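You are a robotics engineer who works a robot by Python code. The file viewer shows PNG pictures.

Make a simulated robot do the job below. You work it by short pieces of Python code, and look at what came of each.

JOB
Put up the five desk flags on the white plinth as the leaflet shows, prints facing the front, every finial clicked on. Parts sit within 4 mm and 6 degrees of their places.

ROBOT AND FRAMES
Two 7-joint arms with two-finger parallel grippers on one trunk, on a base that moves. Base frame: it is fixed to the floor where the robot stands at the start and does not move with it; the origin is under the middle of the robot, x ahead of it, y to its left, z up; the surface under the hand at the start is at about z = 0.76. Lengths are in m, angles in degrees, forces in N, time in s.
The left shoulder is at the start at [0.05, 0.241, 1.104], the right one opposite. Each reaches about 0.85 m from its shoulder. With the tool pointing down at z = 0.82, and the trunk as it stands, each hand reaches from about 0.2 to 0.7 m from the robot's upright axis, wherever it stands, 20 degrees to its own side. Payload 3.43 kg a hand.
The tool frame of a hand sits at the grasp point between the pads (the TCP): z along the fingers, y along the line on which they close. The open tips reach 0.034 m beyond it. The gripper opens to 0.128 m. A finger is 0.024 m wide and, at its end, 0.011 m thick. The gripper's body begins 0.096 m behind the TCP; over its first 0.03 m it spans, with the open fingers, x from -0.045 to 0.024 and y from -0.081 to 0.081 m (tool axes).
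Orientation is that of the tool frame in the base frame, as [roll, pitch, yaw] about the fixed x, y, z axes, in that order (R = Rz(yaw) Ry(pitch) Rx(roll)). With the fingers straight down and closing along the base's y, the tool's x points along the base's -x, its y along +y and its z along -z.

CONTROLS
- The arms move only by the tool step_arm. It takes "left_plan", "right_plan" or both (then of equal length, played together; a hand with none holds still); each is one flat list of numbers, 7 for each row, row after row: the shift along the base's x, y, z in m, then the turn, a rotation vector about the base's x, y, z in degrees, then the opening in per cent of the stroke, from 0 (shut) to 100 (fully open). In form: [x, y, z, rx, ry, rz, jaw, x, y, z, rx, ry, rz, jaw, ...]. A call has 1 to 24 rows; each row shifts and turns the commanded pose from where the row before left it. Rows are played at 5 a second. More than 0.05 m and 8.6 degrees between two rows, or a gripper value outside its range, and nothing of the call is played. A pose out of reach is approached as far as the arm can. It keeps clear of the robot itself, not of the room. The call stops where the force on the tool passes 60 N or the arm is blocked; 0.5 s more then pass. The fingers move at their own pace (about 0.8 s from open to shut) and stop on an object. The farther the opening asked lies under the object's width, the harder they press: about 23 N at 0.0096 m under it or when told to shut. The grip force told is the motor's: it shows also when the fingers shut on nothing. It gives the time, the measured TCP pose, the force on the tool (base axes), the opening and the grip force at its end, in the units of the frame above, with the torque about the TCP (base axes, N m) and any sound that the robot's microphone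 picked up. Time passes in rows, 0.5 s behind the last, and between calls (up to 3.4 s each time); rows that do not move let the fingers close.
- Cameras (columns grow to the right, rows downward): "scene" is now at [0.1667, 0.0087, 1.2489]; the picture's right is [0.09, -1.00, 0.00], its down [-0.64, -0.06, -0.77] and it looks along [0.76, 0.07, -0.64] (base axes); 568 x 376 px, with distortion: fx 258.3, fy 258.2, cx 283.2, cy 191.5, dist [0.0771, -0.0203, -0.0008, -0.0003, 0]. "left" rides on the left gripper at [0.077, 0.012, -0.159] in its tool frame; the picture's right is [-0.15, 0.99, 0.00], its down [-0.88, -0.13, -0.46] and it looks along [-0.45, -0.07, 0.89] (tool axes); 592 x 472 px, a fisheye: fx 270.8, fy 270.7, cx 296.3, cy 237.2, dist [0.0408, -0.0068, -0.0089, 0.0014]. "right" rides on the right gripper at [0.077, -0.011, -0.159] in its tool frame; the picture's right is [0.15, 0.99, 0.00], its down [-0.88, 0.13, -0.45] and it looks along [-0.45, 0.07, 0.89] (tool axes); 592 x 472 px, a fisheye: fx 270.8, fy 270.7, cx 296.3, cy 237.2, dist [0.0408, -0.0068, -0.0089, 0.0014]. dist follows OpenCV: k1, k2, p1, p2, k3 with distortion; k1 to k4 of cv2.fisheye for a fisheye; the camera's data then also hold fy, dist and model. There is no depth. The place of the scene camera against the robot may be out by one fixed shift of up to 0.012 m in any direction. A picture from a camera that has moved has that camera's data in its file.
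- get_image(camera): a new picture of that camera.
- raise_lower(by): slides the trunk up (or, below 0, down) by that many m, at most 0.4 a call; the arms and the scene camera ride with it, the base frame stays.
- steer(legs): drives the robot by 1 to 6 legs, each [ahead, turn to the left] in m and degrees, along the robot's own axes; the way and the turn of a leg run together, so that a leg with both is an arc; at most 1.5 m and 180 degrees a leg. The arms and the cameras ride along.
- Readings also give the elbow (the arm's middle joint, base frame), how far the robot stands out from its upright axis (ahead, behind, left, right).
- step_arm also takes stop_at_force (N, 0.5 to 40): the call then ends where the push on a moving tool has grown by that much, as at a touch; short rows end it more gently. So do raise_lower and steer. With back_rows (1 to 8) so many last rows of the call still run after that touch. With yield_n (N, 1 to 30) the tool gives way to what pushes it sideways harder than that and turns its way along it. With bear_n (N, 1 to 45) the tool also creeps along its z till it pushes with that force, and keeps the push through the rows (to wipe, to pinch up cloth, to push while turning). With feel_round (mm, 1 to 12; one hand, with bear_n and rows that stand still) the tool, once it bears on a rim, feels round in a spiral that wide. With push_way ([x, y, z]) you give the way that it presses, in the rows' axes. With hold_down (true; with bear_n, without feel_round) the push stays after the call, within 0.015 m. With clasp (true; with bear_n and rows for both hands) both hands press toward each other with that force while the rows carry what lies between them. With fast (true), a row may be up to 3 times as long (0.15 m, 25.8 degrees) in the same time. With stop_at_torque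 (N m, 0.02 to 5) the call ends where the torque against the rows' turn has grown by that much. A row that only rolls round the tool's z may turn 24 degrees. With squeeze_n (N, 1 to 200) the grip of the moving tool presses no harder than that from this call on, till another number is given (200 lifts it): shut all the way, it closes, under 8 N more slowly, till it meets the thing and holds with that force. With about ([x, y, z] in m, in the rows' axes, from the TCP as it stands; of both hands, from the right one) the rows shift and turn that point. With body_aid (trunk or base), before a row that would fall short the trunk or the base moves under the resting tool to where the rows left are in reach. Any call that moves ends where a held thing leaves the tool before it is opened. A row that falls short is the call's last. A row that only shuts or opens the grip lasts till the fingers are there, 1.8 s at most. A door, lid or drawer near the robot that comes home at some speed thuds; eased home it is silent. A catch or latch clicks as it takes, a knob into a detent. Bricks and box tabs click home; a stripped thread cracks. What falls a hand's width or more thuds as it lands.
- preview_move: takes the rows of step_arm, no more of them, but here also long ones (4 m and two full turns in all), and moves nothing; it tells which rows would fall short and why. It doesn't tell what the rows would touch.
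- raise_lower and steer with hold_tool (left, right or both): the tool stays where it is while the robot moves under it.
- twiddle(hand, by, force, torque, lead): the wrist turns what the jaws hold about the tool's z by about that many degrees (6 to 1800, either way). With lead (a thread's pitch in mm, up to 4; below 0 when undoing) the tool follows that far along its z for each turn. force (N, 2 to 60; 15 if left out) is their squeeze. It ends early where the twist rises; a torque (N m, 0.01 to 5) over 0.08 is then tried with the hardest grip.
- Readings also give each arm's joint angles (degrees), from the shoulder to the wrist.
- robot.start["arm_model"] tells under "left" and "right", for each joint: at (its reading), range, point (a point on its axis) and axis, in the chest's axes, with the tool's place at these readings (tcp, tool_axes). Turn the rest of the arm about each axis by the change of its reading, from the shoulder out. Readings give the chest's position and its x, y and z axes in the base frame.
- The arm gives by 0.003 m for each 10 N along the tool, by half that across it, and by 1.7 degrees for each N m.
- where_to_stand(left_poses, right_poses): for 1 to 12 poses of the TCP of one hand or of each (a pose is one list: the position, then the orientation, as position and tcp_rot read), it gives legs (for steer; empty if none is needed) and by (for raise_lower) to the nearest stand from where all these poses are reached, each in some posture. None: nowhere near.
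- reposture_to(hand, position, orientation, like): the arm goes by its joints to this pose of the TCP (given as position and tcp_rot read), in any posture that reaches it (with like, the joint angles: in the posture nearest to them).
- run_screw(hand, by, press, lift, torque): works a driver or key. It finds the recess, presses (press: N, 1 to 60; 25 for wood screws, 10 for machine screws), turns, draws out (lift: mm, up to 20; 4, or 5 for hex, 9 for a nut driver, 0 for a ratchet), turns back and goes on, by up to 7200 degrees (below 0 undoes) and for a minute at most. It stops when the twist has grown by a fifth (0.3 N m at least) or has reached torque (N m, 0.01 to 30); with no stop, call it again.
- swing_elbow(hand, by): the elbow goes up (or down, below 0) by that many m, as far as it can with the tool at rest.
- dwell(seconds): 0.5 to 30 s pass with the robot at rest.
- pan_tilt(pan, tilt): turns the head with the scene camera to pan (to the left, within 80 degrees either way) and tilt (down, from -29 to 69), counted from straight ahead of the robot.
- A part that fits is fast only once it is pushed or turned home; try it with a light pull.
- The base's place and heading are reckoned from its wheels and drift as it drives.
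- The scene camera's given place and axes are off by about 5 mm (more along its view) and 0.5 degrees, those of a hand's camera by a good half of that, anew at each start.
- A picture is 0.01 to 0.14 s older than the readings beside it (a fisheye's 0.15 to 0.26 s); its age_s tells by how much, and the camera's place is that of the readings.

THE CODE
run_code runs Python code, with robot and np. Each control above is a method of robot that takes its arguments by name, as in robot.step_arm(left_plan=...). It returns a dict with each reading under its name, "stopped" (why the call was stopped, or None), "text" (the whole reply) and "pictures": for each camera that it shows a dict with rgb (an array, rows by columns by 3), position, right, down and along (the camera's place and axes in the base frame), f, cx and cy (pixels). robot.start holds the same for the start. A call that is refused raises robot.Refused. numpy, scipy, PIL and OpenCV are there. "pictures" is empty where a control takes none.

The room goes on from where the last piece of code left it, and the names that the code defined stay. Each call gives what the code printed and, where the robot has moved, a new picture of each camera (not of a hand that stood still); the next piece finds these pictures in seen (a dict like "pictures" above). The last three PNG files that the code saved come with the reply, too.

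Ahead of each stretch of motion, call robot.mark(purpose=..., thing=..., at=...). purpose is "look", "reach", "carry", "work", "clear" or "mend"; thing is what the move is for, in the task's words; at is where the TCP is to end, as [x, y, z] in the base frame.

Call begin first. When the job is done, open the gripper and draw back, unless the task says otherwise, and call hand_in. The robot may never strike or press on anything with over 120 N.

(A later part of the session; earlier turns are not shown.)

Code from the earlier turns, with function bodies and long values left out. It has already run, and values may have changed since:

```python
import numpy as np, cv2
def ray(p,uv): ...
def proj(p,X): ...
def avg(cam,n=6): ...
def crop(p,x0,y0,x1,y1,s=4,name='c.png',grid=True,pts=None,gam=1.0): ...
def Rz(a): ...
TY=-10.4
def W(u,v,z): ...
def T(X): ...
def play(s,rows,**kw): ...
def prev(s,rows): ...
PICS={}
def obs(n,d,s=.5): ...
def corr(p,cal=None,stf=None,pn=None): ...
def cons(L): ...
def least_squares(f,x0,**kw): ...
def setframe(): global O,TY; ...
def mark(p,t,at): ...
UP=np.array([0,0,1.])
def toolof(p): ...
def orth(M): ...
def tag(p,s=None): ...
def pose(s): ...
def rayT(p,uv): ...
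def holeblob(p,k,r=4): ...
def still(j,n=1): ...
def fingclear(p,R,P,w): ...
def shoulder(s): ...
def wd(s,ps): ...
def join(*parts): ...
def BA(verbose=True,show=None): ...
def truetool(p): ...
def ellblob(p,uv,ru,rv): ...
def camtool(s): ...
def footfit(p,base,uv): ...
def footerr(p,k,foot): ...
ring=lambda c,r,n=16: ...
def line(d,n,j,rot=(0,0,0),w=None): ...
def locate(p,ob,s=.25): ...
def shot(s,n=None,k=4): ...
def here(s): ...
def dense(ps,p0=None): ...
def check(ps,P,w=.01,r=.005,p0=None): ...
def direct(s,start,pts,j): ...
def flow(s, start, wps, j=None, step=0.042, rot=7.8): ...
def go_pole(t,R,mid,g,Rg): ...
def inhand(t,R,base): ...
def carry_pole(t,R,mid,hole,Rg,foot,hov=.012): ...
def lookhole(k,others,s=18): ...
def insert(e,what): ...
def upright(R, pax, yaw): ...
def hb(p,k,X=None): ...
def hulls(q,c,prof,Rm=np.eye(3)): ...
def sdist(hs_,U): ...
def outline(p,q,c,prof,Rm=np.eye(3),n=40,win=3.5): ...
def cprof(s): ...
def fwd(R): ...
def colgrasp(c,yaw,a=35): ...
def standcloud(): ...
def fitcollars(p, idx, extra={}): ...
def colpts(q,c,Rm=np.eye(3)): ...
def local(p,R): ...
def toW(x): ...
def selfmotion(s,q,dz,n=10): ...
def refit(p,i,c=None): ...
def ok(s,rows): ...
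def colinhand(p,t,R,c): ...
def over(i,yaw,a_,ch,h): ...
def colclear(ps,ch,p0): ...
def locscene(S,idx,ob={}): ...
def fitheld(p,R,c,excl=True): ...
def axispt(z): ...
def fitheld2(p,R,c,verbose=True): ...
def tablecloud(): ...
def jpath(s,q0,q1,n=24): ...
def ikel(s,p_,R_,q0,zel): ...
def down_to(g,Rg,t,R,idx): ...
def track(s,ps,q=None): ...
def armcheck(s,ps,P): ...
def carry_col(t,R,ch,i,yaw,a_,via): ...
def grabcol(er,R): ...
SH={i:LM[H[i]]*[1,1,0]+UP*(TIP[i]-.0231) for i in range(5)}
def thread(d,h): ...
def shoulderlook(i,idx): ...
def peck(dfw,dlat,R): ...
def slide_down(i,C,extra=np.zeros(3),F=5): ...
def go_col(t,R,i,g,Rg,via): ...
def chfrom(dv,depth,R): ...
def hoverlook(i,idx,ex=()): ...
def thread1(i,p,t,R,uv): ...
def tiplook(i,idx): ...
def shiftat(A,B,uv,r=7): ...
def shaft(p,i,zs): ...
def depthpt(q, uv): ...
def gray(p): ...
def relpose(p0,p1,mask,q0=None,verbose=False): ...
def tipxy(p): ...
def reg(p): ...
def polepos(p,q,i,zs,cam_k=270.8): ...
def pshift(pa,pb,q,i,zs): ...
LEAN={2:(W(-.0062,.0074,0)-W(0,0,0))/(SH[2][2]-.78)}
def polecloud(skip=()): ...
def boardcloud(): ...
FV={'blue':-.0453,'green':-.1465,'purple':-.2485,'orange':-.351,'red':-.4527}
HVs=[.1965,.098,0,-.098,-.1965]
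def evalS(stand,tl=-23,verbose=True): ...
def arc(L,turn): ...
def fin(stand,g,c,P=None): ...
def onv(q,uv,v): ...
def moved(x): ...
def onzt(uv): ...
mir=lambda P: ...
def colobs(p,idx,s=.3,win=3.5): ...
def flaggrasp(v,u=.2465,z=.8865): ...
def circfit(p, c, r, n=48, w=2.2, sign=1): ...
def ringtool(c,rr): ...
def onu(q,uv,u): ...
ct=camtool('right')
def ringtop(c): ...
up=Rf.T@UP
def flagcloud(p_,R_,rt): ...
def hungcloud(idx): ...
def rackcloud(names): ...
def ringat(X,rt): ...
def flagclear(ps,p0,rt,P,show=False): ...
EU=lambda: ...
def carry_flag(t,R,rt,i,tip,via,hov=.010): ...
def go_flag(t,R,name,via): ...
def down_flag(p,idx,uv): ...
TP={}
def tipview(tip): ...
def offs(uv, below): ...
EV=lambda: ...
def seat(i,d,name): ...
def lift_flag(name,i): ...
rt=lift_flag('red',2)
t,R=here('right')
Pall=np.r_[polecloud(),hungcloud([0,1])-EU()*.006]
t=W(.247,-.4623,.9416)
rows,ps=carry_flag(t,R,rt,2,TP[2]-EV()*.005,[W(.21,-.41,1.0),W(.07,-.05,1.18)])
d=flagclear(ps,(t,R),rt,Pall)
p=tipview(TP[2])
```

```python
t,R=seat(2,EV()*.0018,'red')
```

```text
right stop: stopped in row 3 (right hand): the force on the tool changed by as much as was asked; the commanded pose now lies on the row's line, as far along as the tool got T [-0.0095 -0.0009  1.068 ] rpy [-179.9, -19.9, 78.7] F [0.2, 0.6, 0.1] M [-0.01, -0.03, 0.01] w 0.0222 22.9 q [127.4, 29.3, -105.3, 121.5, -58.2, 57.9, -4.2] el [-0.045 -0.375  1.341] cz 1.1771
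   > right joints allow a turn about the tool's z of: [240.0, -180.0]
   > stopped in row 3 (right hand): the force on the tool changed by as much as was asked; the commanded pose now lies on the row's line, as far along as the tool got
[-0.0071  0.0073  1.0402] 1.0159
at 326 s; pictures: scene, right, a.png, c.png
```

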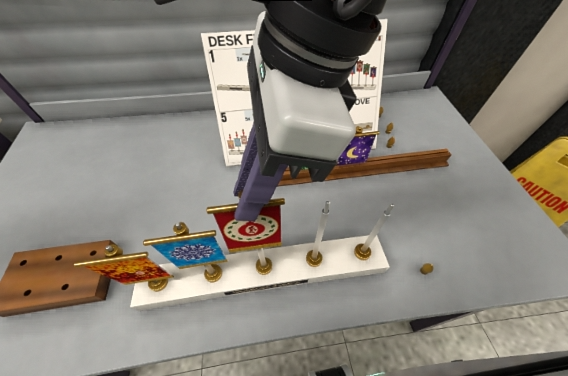

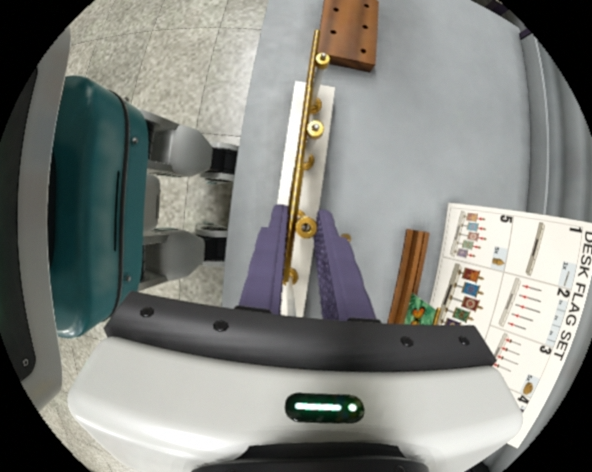

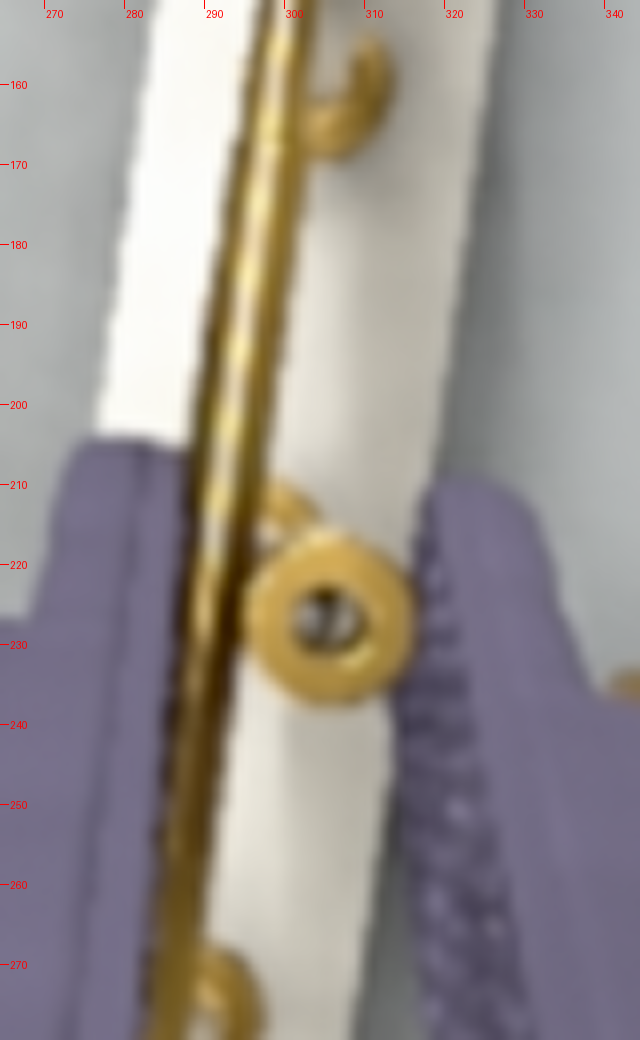

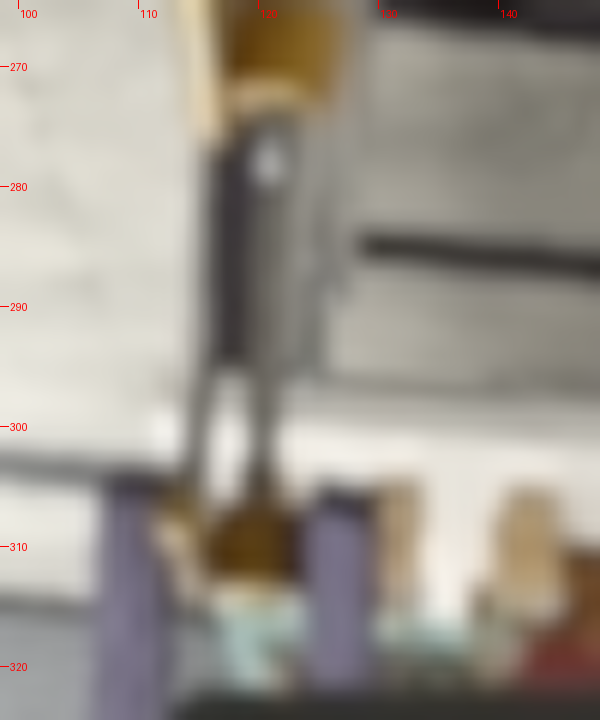

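```python
p=shot('right',k=16); t,R=here('right'); print(proj(ct,rt-up*.0125),proj(ct,rt-up*.0155),circfit(p,(305,227),11))
crop(p,291,210,321,242,26,'a.png',pts=[proj(ct,rt-up*.0125)],gam=.8)
pl=shot('left',k=16); crop(pl,108,292,133,322,26,'c.png',gam=.7)
S=avg('scene',12); crop(S,200,175,295,285,9,'b.png')
```

```text
[303.7428 225.8188] [303.4667 225.5013] (array([305.7061, 227.2097]), np.float64(10.56082249590076), 48)
at 326 s; pictures: a.png, c.png, b.png
```

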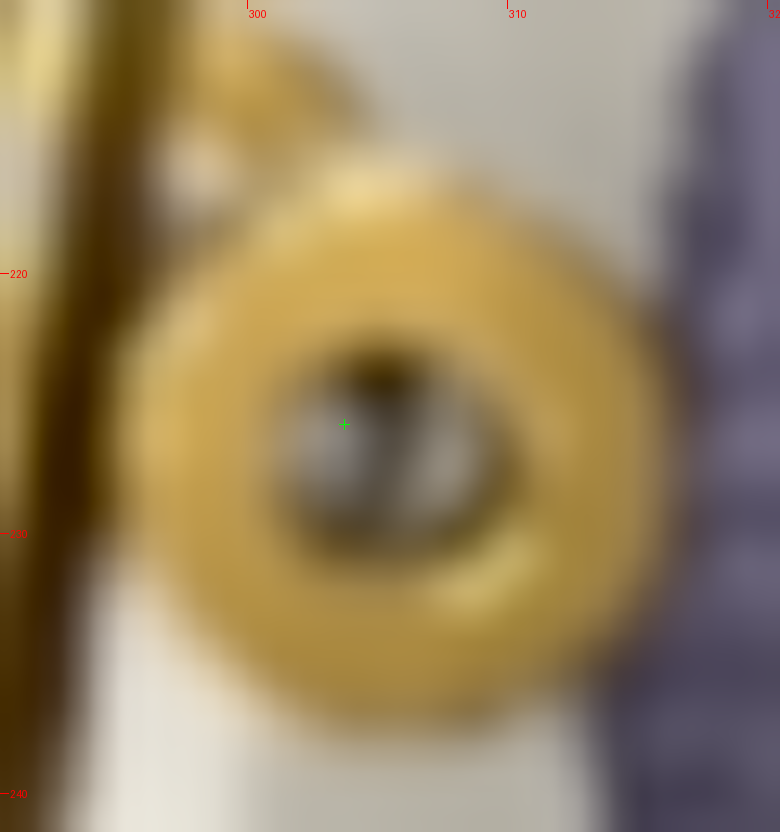

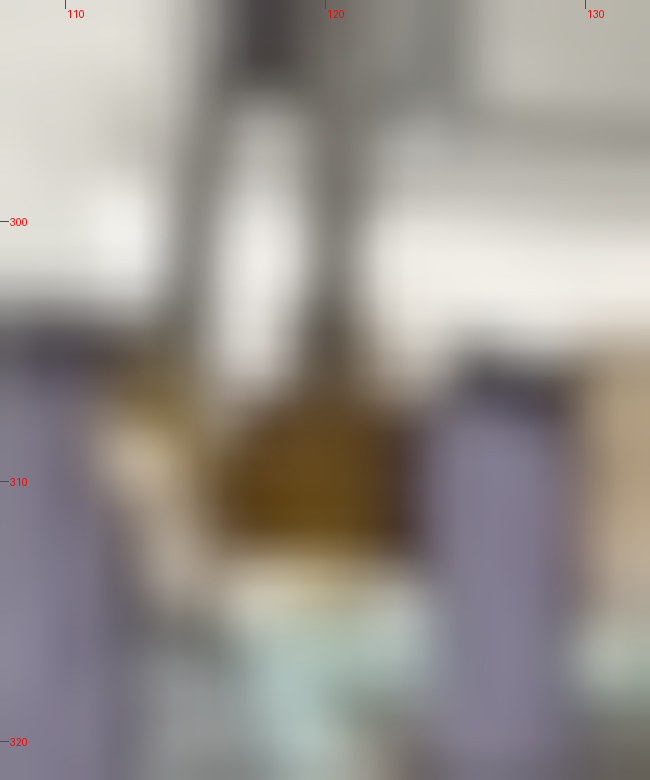

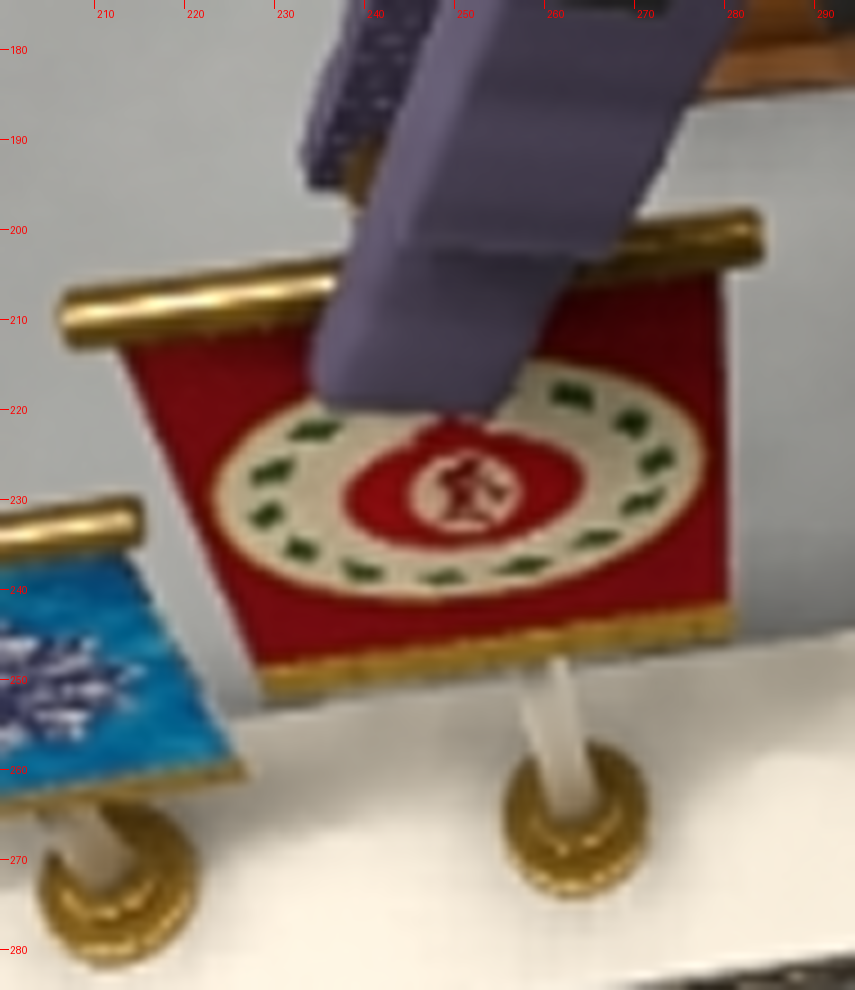

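```python
d=-EU()*.0016-EV()*.0003
r=play('right',np.r_[line(UP*.003+d*.5,1,0),line(d*.5,1,0),still(0)])
p=shot('right',k=10); t,R=here('right'); print(T(t+R@rt)); crop(p,291,210,321,242,26,'b.png',pts=[proj(ct,rt-up*.0175)+[.7,0]],gam=.8)
```

```text
right stop: None T [-0.0108  0.0013  1.0715] rpy [180.0, -19.9, 78.7] F [1.0, 0.3, 0.2] M [-0.03, 0.0, 0.0] w 0.0222 23.0 q [127.8, 29.2, -104.8, 121.4, -57.8, 58.2, -4.0] el [-0.048 -0.375  1.345] cz 1.1772
   > right joints allow a turn about the tool's z of: [240.0, -180.0]
[-0.0087  0.0092  1.0562]
at 327 s; pictures: scene, right, b.png
```

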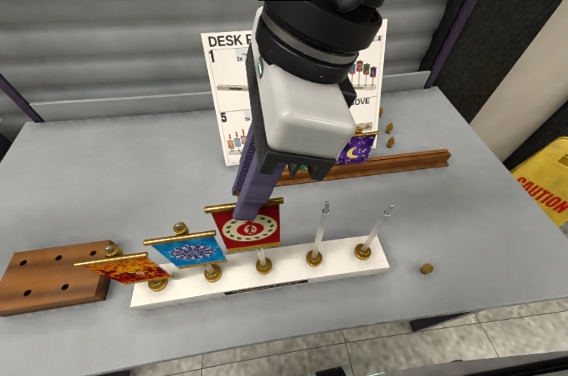

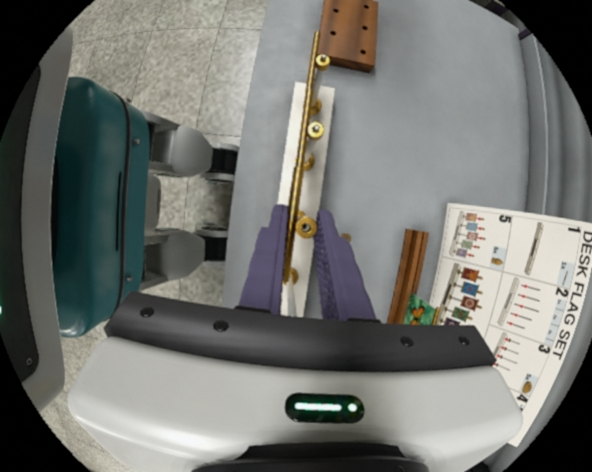

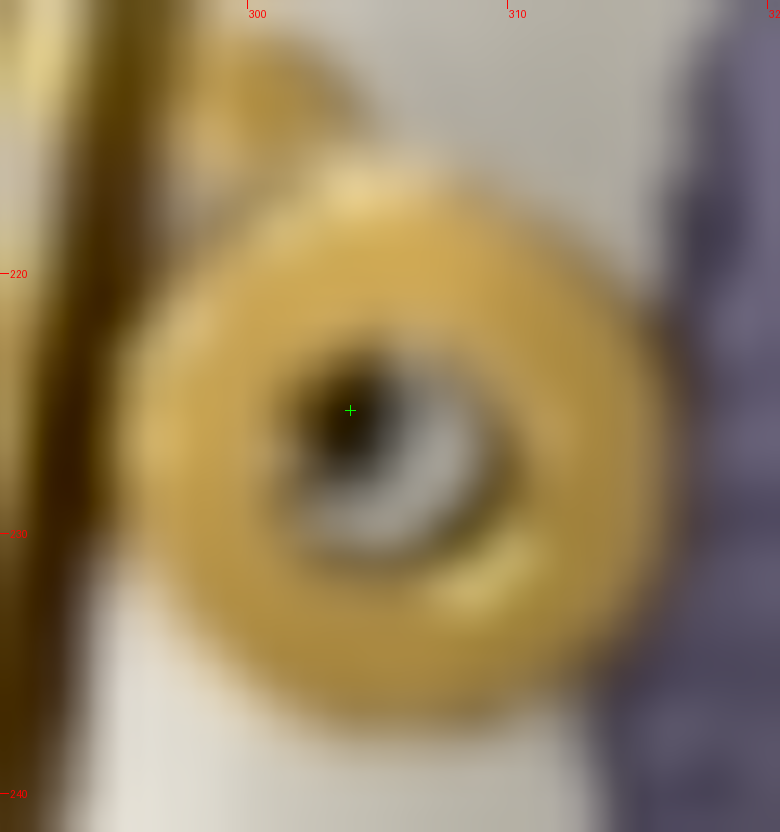

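```python
Rn=[k for k in PICS if k[0]=='R']; print(Rn[-6:])
maskR=np.zeros((472,592),np.uint8); cv2.circle(maskR,(296,237),285,255,-1); maskR[285:]=0; maskR[:,:228]=0
cv2.fillPoly(maskR,[np.array([(270,195),(335,200),(385,320),(230,320)])],0); cv2.line(maskR,(299,160),(290,230),0,22)
maskR[:190,170:228]=255; maskR[120:,:228]=0
def depthpt(q,uv):
    d=ray(q,uv); o=q['position']; ot=T(o); dt=T(o+d)-ot; c=[]
    def add(s,cond):
        if s>0 and cond(ot+s*dt): c.append(s)
    add((.7965-ot[2])/dt[2],lambda X:(abs(X[0])<.038 and abs(X[1])<.245) or (-.01<X[0]<.11 and .30<X[1]<.48))
    add((.785-ot[2])/dt[2],lambda X:.21<X[0]<.27 and -.52<X[1]<.01)
    n=np.array([1,0,-.57]); add((.30-.763*.57-ot@n)/(dt@n),lambda X:.76<X[2]<1.03 and -.345<X[1]<.08)
    add((.765-ot[2])/dt[2],lambda X:-.13<X[0]<.53 and abs(X[1])<.62)
    s=min(c) if c else (ot[2]/-dt[2] if dt[2]<-.3 else 2.)
    return o+s*d,s
def regR(pa,pb,pt,m=None):
    m=maskR.copy() if m is None else m; qa=corr(pa)
    for i in range(5):
        a,b=proj(qa,[SH[i]+UP*.03+EV()*.05,SH[i]+UP*.0-EV()*.05]); 
        if np.isfinite(a).all(): cv2.line(m,tuple(int(x) for x in a),tuple(int(x) for x in b),0,30)
    x,_=relpose(pa,pb,m,qa); X=pa['tp']+pa['tR']@pt; return ((x[:3]+np.cross(x[3:],X-qa['position']))@Rz(TY)*1000).round(2)
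for n in Rn[-4:]: print(n,regR(PICS[Rn[-4]],PICS[n],rt))
pl=shot('left',k=16); crop(pl,108,292,133,322,26,'c.png',gam=.7)
```

```text
['R135', 'R136', 'R137', 'R139', 'R141', 'R143']
R137 [0. 0. 0.]
R139 [  0.96   1.85 -11.12]
R141 [  0.96   1.85 -11.12]
R143 [-0.14  2.04 -8.01]
at 327 s; pictures: c.png
```

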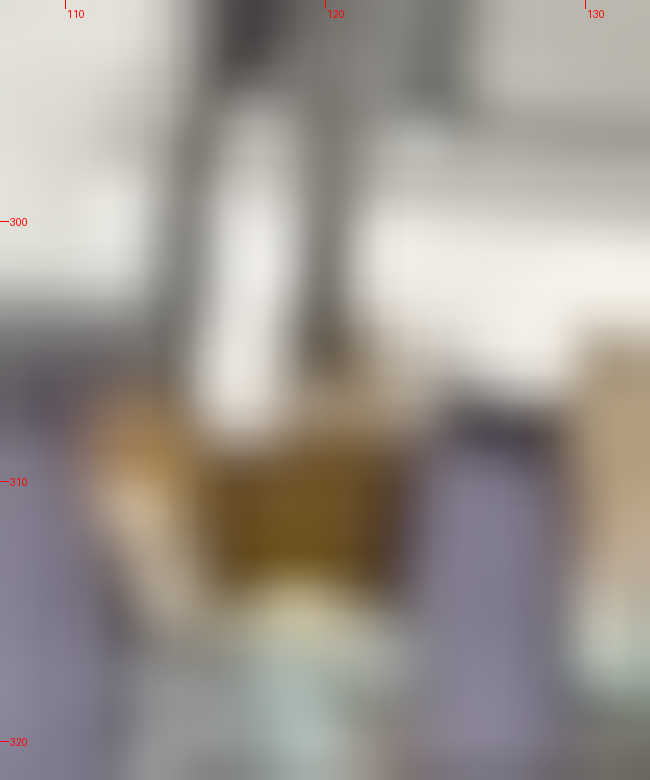

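```python
d=-EU()*.0012+EV()*.0001
r=play('right',np.r_[line(d,1,0),still(0),line(-UP*.011,5,0,w=[2,2,2,2,3])],stop_at_force=3)
p=shot('right',k=10); t,R=here('right'); print(T(t+R@rt),regR(PICS['R137'],p,rt)); crop(p,291,210,321,242,26,'b.png',pts=[proj(ct,rt-up*.0125)+[.7,0]],gam=.8)
```

```text
right stop: stopped in row 6 (right hand): the force on the tool changed by as much as was asked; the commanded pose now lies on the row's line, as far along as the tool got T [-0.0128  0.0004  1.068 ] rpy [180.0, -19.9, 78.7] F [-0.2, -0.1, 0.5] M [0.01, -0.03, -0.01] w 0.0222 23.4 q [127.5, 29.1, -105.0, 121.7, -58.3, 57.8, -3.6] el [-0.044 -0.373  1.345] cz 1.1772
   > right joints allow a turn about the tool's z of: [240.0, -180.0]
   > stopped in row 6 (right hand): the force on the tool changed by as much as was asked; the commanded pose now lies on the row's line, as far along as the tool got
[-0.0096  0.009   1.0532] [ -1.39   3.68 -10.59]
at 328 s; pictures: scene, right, b.png
```

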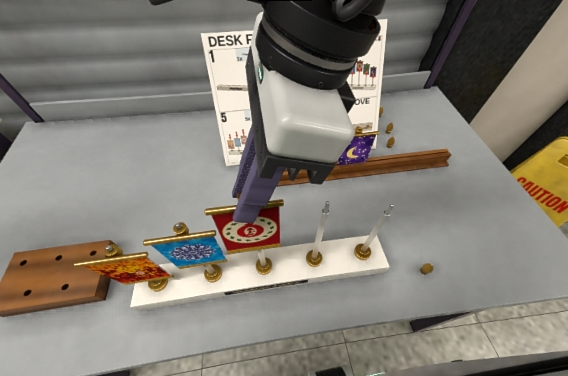

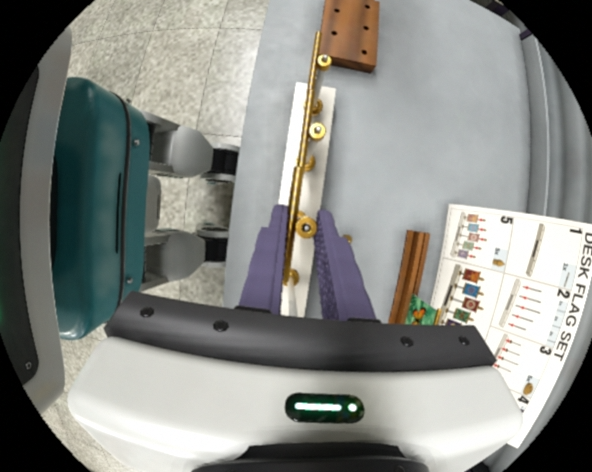

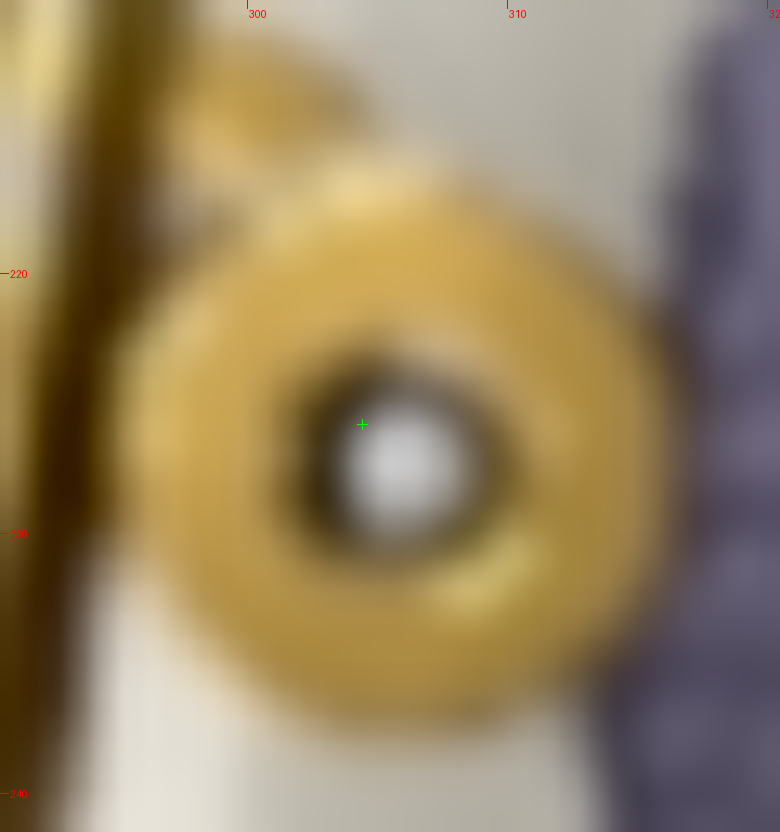

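```python
d=EU()*.0011-EV()*.0013
r=play('right',np.r_[line(UP*.0025,1,0),line(d,1,0),still(0)])
p=shot('right',k=10); t,R=here('right'); print(T(t+R@rt),regR(PICS['R137'],p,rt)); crop(p,291,210,321,242,26,'b.png',pts=[proj(ct,rt-up*.015)+[.7,0]],gam=.8)
```

```text
right stop: None T [-0.0114 -0.0015  1.0711] rpy [180.0, -19.9, 78.7] F [-0.3, -1.1, -0.5] M [0.03, -0.03, 0.02] w 0.0222 23.3 q [127.6, 29.5, -104.8, 121.6, -58.0, 58.3, -4.1] el [-0.045 -0.377  1.346] cz 1.1772
   > right joints allow a turn about the tool's z of: [240.0, -180.0]
[-0.0085  0.0066  1.0561] [-1.05  1.99 -8.49]
at 329 s; pictures: scene, b.png
```

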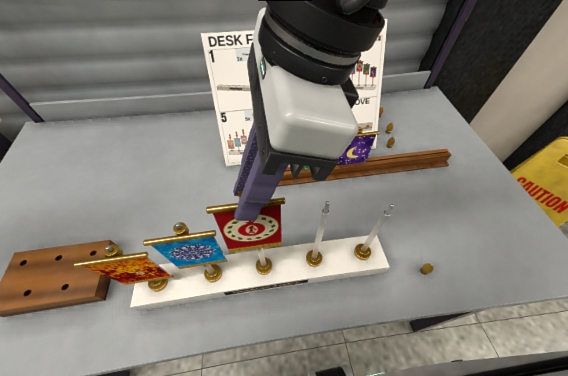

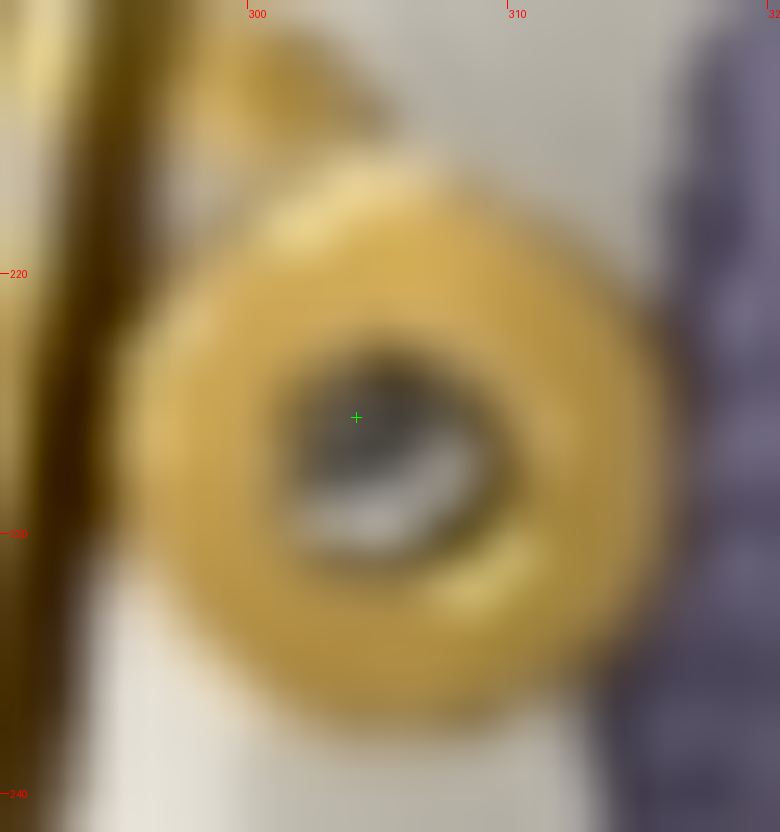

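```python
r=play('right',line(-UP*.010,6,0,w=[1,1,1,2,2,3]),stop_at_force=4)
p=shot('right',k=10); t,R=here('right'); print(T(t+R@rt),regR(PICS['R137'],p,rt)); crop(p,291,210,321,242,26,'b.png',pts=[proj(ct,rt-up*.0125)+[.7,0]],gam=.8)
```

```text
right stop: None T [-0.0102 -0.0013  1.0585] rpy [180.0, -19.9, 78.7] F [-0.5, 0.1, 0.4] M [-0.01, -0.02, -0.03] w 0.0222 23.2 q [126.7, 29.3, -105.9, 122.3, -59.7, 56.9, -3.4] el [-0.045 -0.374  1.341] cz 1.1772
   > right joints allow a turn about the tool's z of: [240.0, -180.0]
[-0.008   0.0074  1.0441] [ -0.14   2.22 -17.07]
at 330 s; pictures: scene, right, b.png
```

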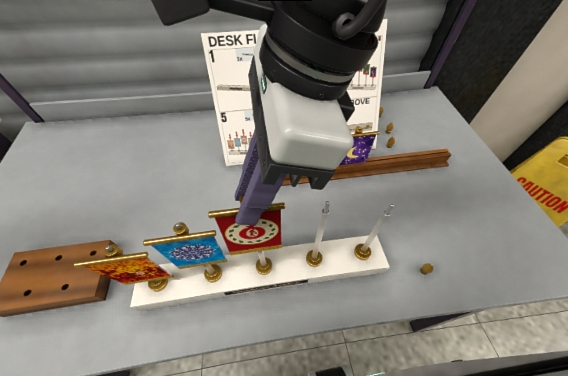

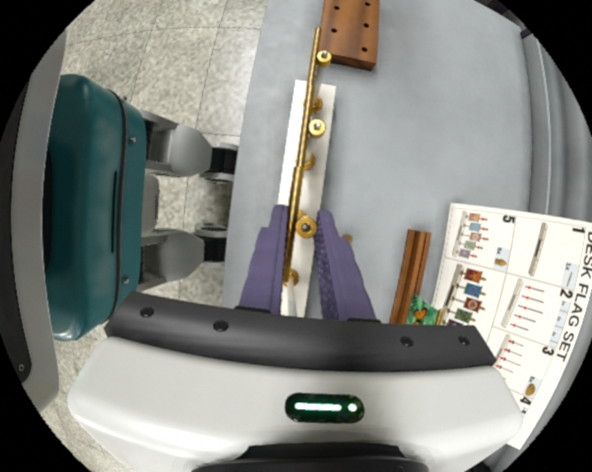

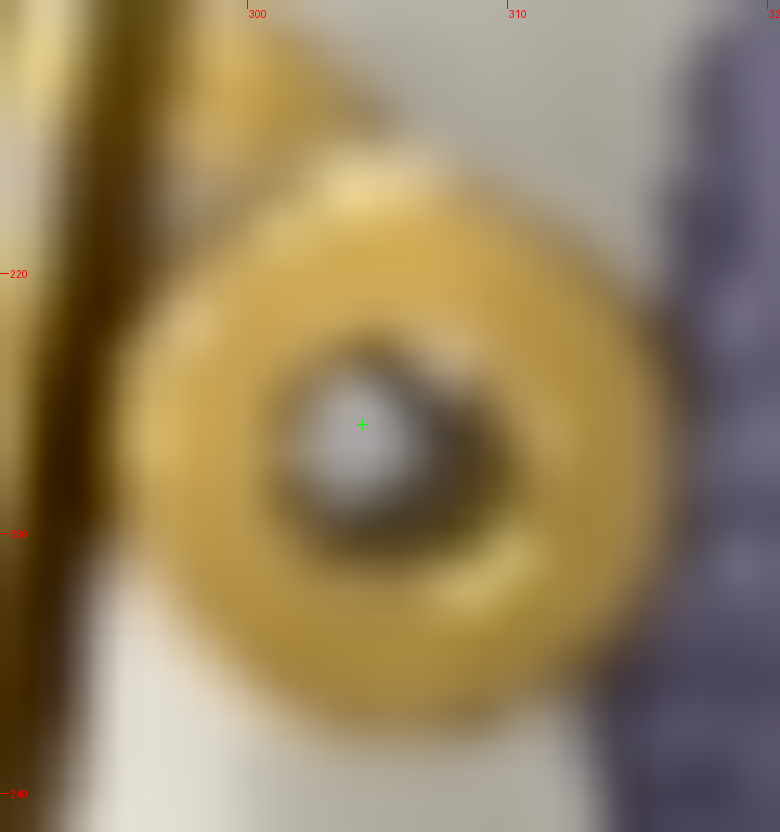

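```python
c=t+R@rt; h=c[2]-.0125-SH[2][2]
rows=np.r_[line(-UP*.004,1,0),line(-UP*(h-.004-.003)+(SH[2]-c)*[1,1,0],3,0),line(-UP*.008,4,0)]
r=play('right',rows,stop_at_force=3); t,R=here('right'); print(T(t+R@rt)-[0,0,.0125],SH[2][2])
p=shot('right',k=6); crop(p,265,150,345,280,8,'a.png',gam=.8)
```

```text
right stop: stopped in row 8 (right hand): the force on the tool changed by as much as was asked; the commanded pose now lies on the row's line, as far along as the tool got T [-0.0019 -0.009   1.0439] rpy [180.0, -19.9, 78.7] F [-0.4, -0.6, -0.1] M [0.01, 0.0, 0.02] w 0.0222 22.9 q [125.0, 30.6, -107.6, 122.8, -62.0, 56.1, -4.5] el [-0.041 -0.38   1.332] cz 1.1771
   > right joints allow a turn about the tool's z of: [230.0, -170.0]
   > stopped in row 8 (right hand): the force on the tool changed by as much as was asked; the commanded pose now lies on the row's line, as far along as the tool got
[ 0.0004 -0.0008  1.0169] 1.0159
at 333 s; pictures: scene, right, a.png
```

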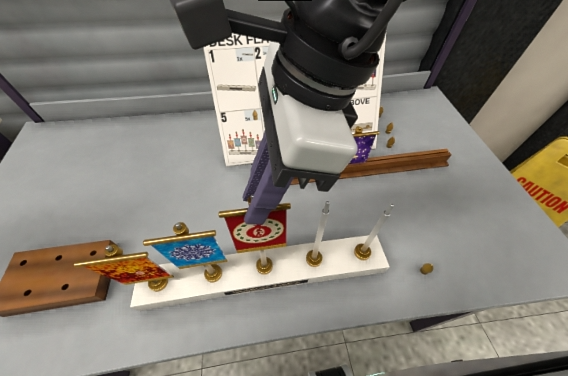

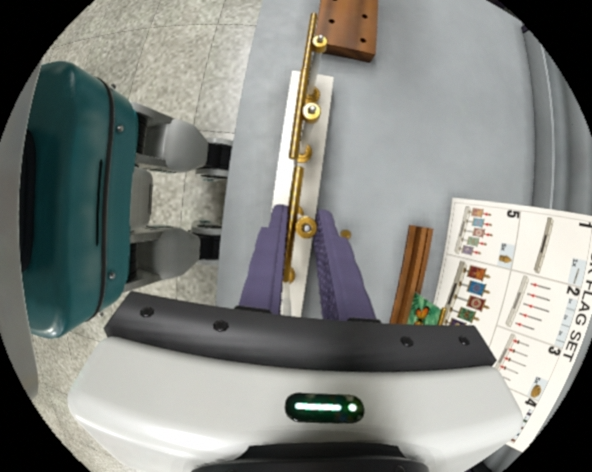

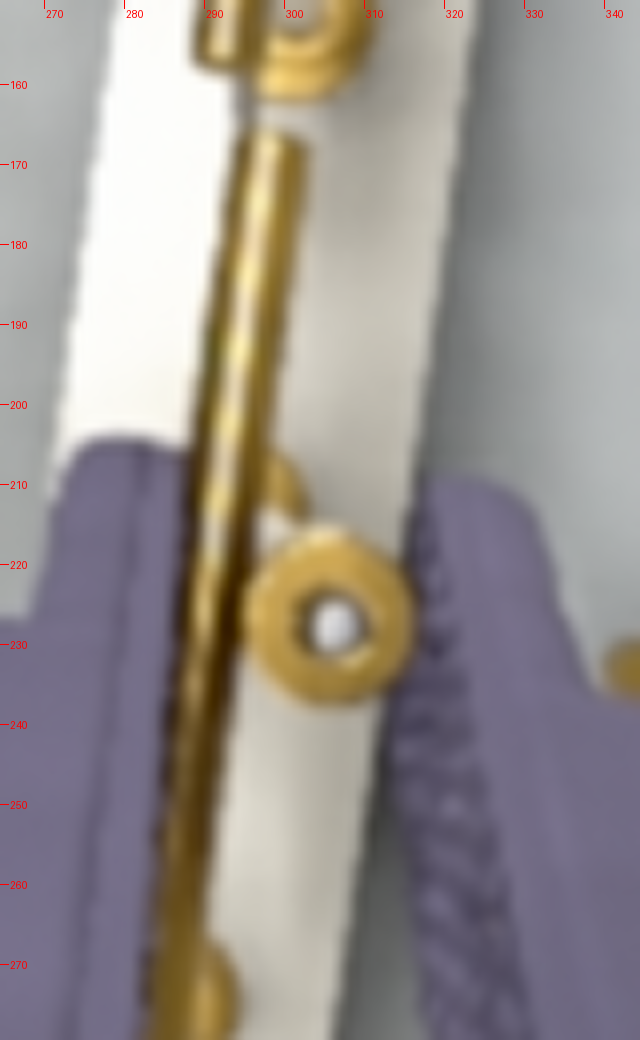

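```python
g,(rows,ps)=go_flag(t,R,'green',[W(.06,-.03,1.09),W(.22,-.14,1.02)]); rows[:2,6]=44
print(len(rows)); c1=check(ps[2:],polecloud(),.046); check(ps,boardcloud(),.046,p0=(t,R)); armcheck('right',ps,polecloud()); ok('right',rows); assert c1>.012
mark('clear','red flag',t+UP*.04); r=play('right',np.r_[still(44),rows[:2]])
pA=shot('right',k=4); crop(pA,255,30,355,290,4,'b.png',gam=.8)
mark('reach','green flag',g); r=play('right',rows[2:])
p=shot('right',k=8); q=corr(p)
crop(p,250,130,350,240,9,'a.png',pts=proj(q,[W(.252,FV['green'],.891)]),gam=.8)
```

```text
13
hand clear 0.142 at 2.0, finger clear 0.023 at 0.0, rows 11
hand clear 0.099 at 12.2, finger clear 0.084 at 12.2, rows 13
arm clear 0.200 at 0.0 end q [ 100.   34. -110.   70.  -59.   68.  -59.] elbow [-0.003 -0.395  1.219]
right stop: None T [-0.005  -0.0118  1.0836] rpy [180.0, -19.9, 78.7] F [-1.0, -0.3, -1.4] M [-0.02, -0.01, -0.03] w 0.056 0.1 q [127.5, 31.7, -103.2, 120.6, -56.7, 61.4, -6.1] el [-0.05  -0.387  1.342] cz 1.1772
   > right joints allow a turn about the tool's z of: [230.0, -180.0]
right stop: None T [ 0.245  -0.1563  0.9438] rpy [180.0, -20.2, 78.6] F [-0.6, 0.1, 0.2] M [0.02, 0.02, 0.03] w 0.0458 0.1 q [99.7, 34.0, -109.5, 70.9, -60.3, 68.3, -58.5] el [-0.004 -0.397  1.22 ] cz 1.1784
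   > right joints allow a turn about the tool's z of: [240.0, -110.0]
at 336 s; pictures: scene, right, b.png, a.png
```

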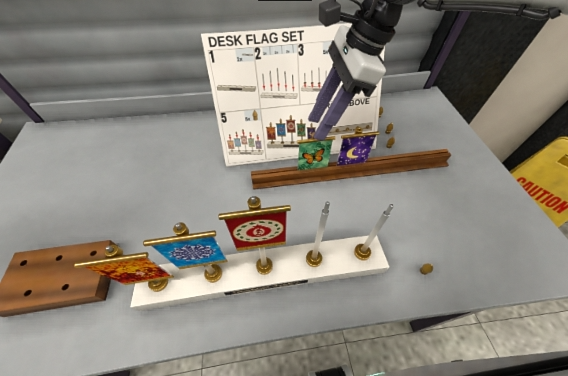

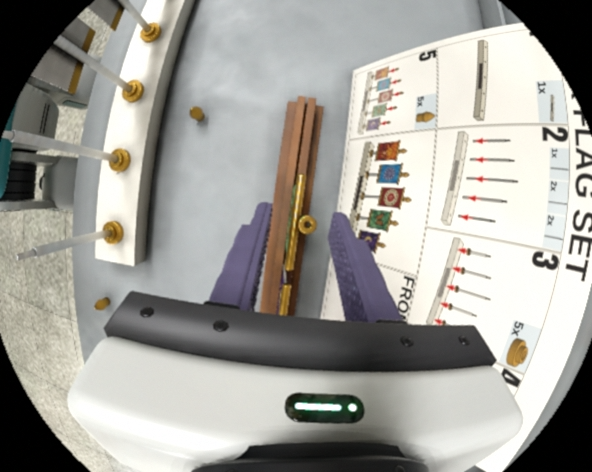

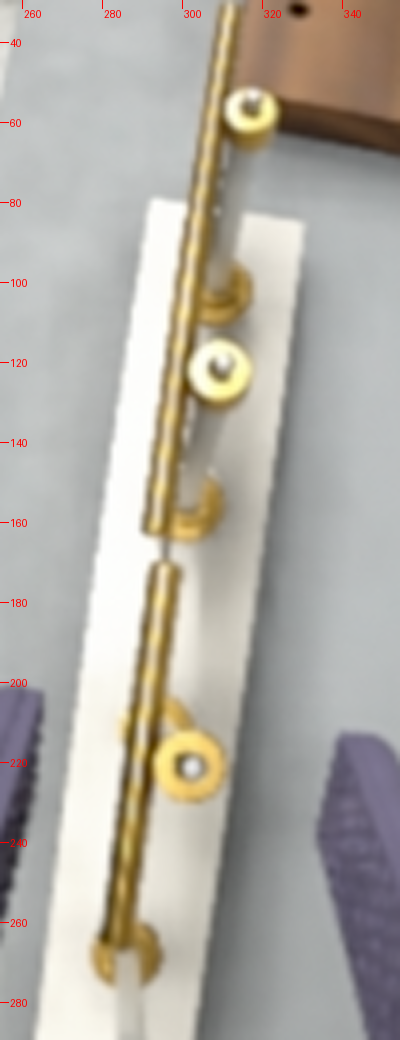

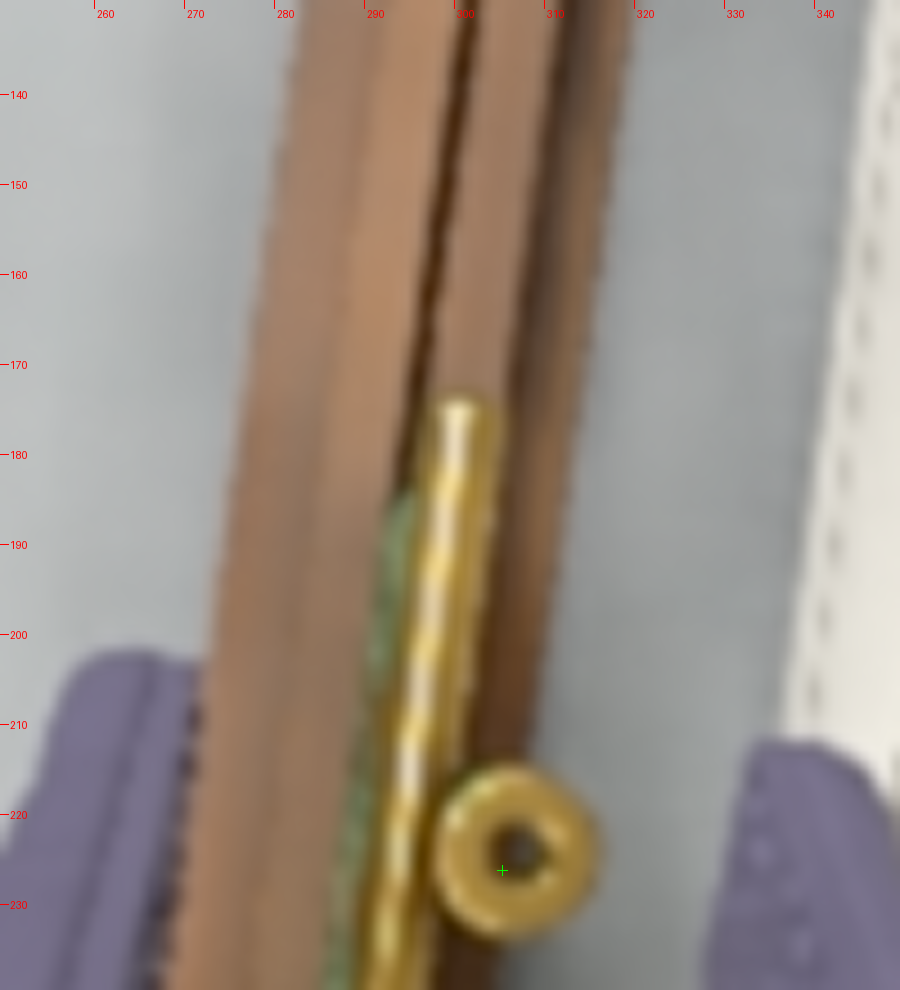

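```python
p=down_flag(p,[6,7,8,9],(306.8,224.3))
```

```text
pts [(6, 38, np.float64(0.32)), (7, 36, np.float64(0.35)), (8, 37, np.float64(0.5)), (9, 39, np.float64(0.31))] pn [-0.2 -0.7  0.5] [0.08 0.25 0.07]
ring [ 0.2519 -0.1478  0.8908] [306.7076 224.3014] 8.998546058949891 r mm 7.864912819160484
[ 0.0027 -0.0002 -0.0385]
right stop: None T [ 0.2501 -0.1554  0.9073] rpy [-180.0, -19.9, 78.6] F [-0.6, 0.9, -0.4] M [0.0, 0.01, -0.02] w 0.0458 0.1 q [95.4, 32.8, -109.7, 68.6, -61.5, 65.3, -60.3] el [ 0.006 -0.39   1.197] cz 1.1784
   > right joints allow a turn about the tool's z of: [250.0, -110.0]
[304.1552 228.956 ] 10.878161432164967 48
at 338 s; pictures: scene, right, a.png
```

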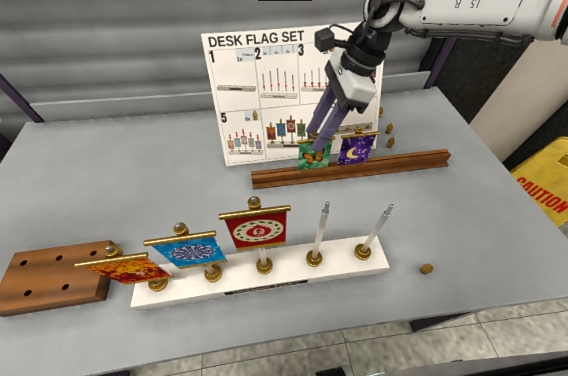

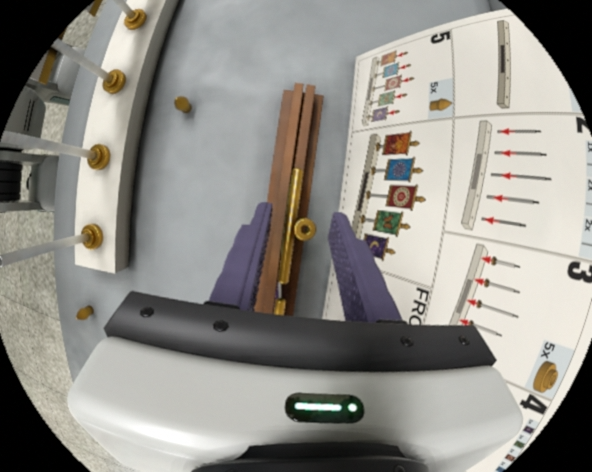

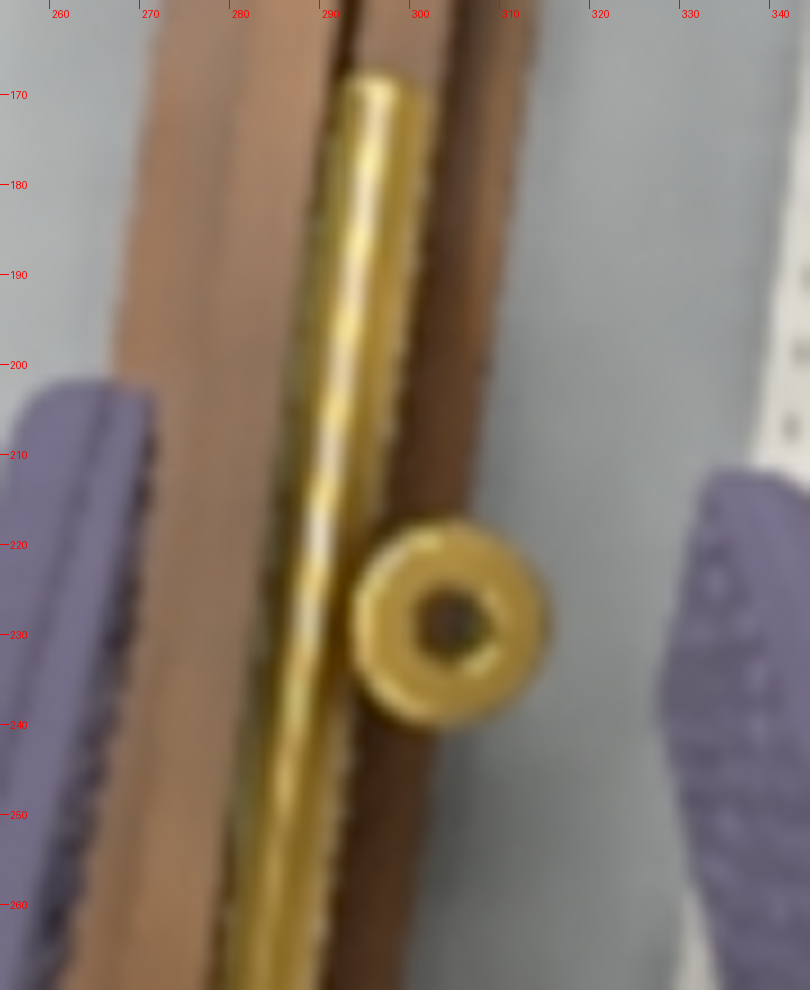

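```python
r=play('right',line(-EU()*.0015,1,36))
rt=lift_flag('green',3)
t,R=here('right'); print(T(t)); LEAN[2]=-EU()*.015
rows,ps=carry_flag(t,R,rt,3,TP[3]-EV()*.004,[W(.21,-.14,1.0),W(.075,-.11,1.145)])
Pall=np.r_[polecloud(),hungcloud([0,1,2])-EU()*.005]
d=flagclear(ps,(t,R),rt,Pall); d2=flagclear(ps,(t,R),rt,rackcloud(['purple']))
rows[-3,:3]+=EV()*.002; rows[-2,:3]+=EV()*.002
check(ps[:-3],Pall,.022,p0=(t,R)); print(prev('right',rows))
```

```text
right stop: None T [ 0.2473 -0.1552  0.9077] rpy [-180.0, -19.9, 78.6] F [0.2, -0.6, -0.2] M [0.02, 0.02, 0.01] w 0.0458 0.0 q [95.5, 33.1, -109.7, 69.1, -61.7, 65.2, -60.1] el [-0.002 -0.393  1.198] cz 1.1784
   > right joints allow a turn about the tool's z of: [250.0, -110.0]
right stop: None T [ 0.2473 -0.1552  0.9077] rpy [-180.0, -19.9, 78.6] F [0.0, 0.5, 0.6] M [0.01, 0.01, -0.01] w 0.0217 22.8 q [95.5, 33.1, -109.7, 69.1, -61.7, 65.2, -60.1] el [-0.002 -0.393  1.198] cz 1.1784
   > right joints allow a turn about the tool's z of: [250.0, -110.0]
right stop: None T [ 0.2462 -0.1576  0.9449] rpy [-180.0, -19.9, 78.6] F [-0.2, -0.1, 0.3] M [-0.01, -0.06, -0.02] w 0.0217 22.4 q [100.1, 33.7, -110.2, 70.4, -59.6, 68.1, -59.0] el [-0.006 -0.393  1.215] cz 1.1768
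   > right joints allow a turn about the tool's z of: [240.0, -110.0]
[304.8795 227.8379] 10.992216723094632 48
[ 0.2459 -0.1569  0.9449]
flag clear [227, 206, 182, 156, 129, 101, 72, 40, 18, 17, 18, 18, 12, 6, 6]
flag clear [15, 19, 38, 63, 95, 133, 173, 213, 251, 283, 289, 275, 262, 255, 255]
hand clear 0.166 at 2.0, finger clear 0.043 at 11.8, rows 12
every row is in reach
at 341 s; pictures: scene, right, a.png
```

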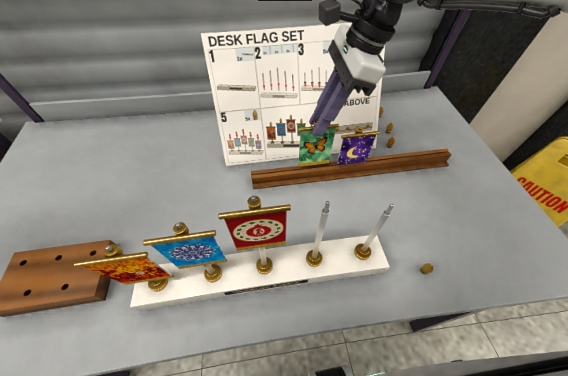

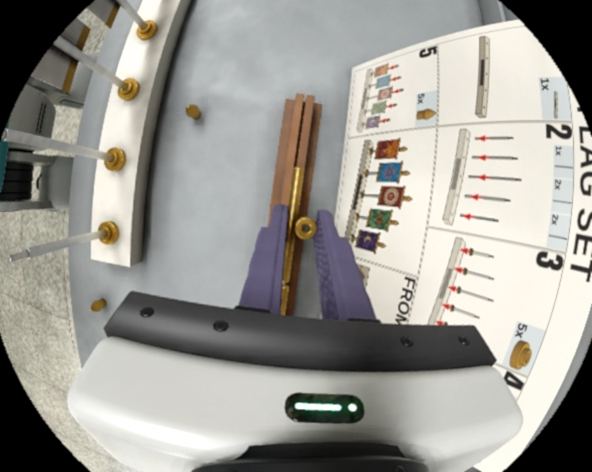

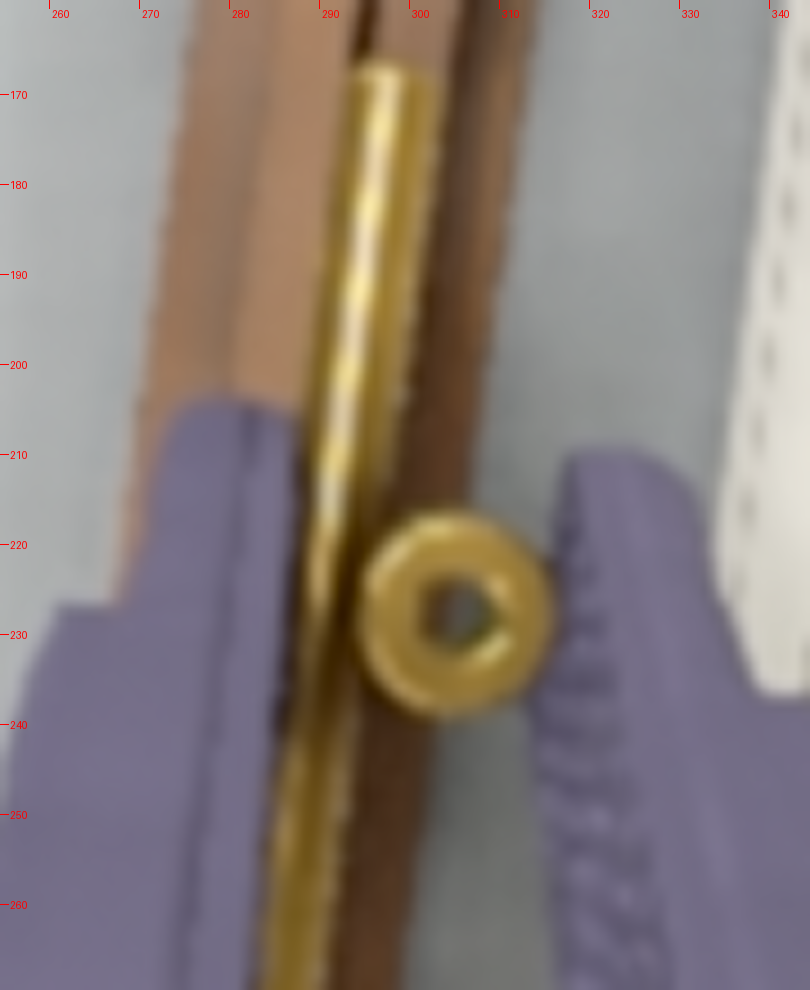

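```python
assert d[:-3].min()>.01; r=play('right',rows)
def tipview(tip):
    p=shot('right',k=10); q=corr(p); t,R=here('right'); h=(t+R@rt)[2]-tip[2]; c=circfit(p,proj(ct,rt),10.6)[0]-proj(ct,rt)
    e=proj(ct,rt-up*h)+c; print('ring',T(t+R@rt),'tip',T(tip),'expected tip px',e,'shoulder',proj(ct,rt-up*(h+.0235))+c,'by pose',proj(q,tip))
    crop(p,288,208,320,243,24,'a.png',pts=[e],gam=.8)
    pl=shot('left',k=10); c=proj(corr(pl),tip); x,y=int(c[0]),int(c[1]); crop(pl,x-15,y-18,x+15,y+18,20,'c.png',gam=.8); return p
p=tipview(TP[3])
```

```text
right stop: None T [ 0.0007 -0.1062  1.0419] rpy [-179.9, -20.0, 78.6] F [0.2, -0.3, 0.4] M [-0.04, -0.01, 0.01] w 0.0217 23.5 q [124.8, 51.0, -109.3, 129.6, -62.5, 64.1, -15.9] el [-0.091 -0.472  1.293] cz 1.1766
   > right joints allow a turn about the tool's z of: [210.0, -160.0]
ring [ 0.0027 -0.0973  1.0267] tip [ 0.0011 -0.0984  1.004 ] expected tip px [303.2076 225.1456] shoulder [301.4127 223.0217] by pose [301.6812 227.7278]
at 344 s; pictures: scene, right, a.png, c.png
```

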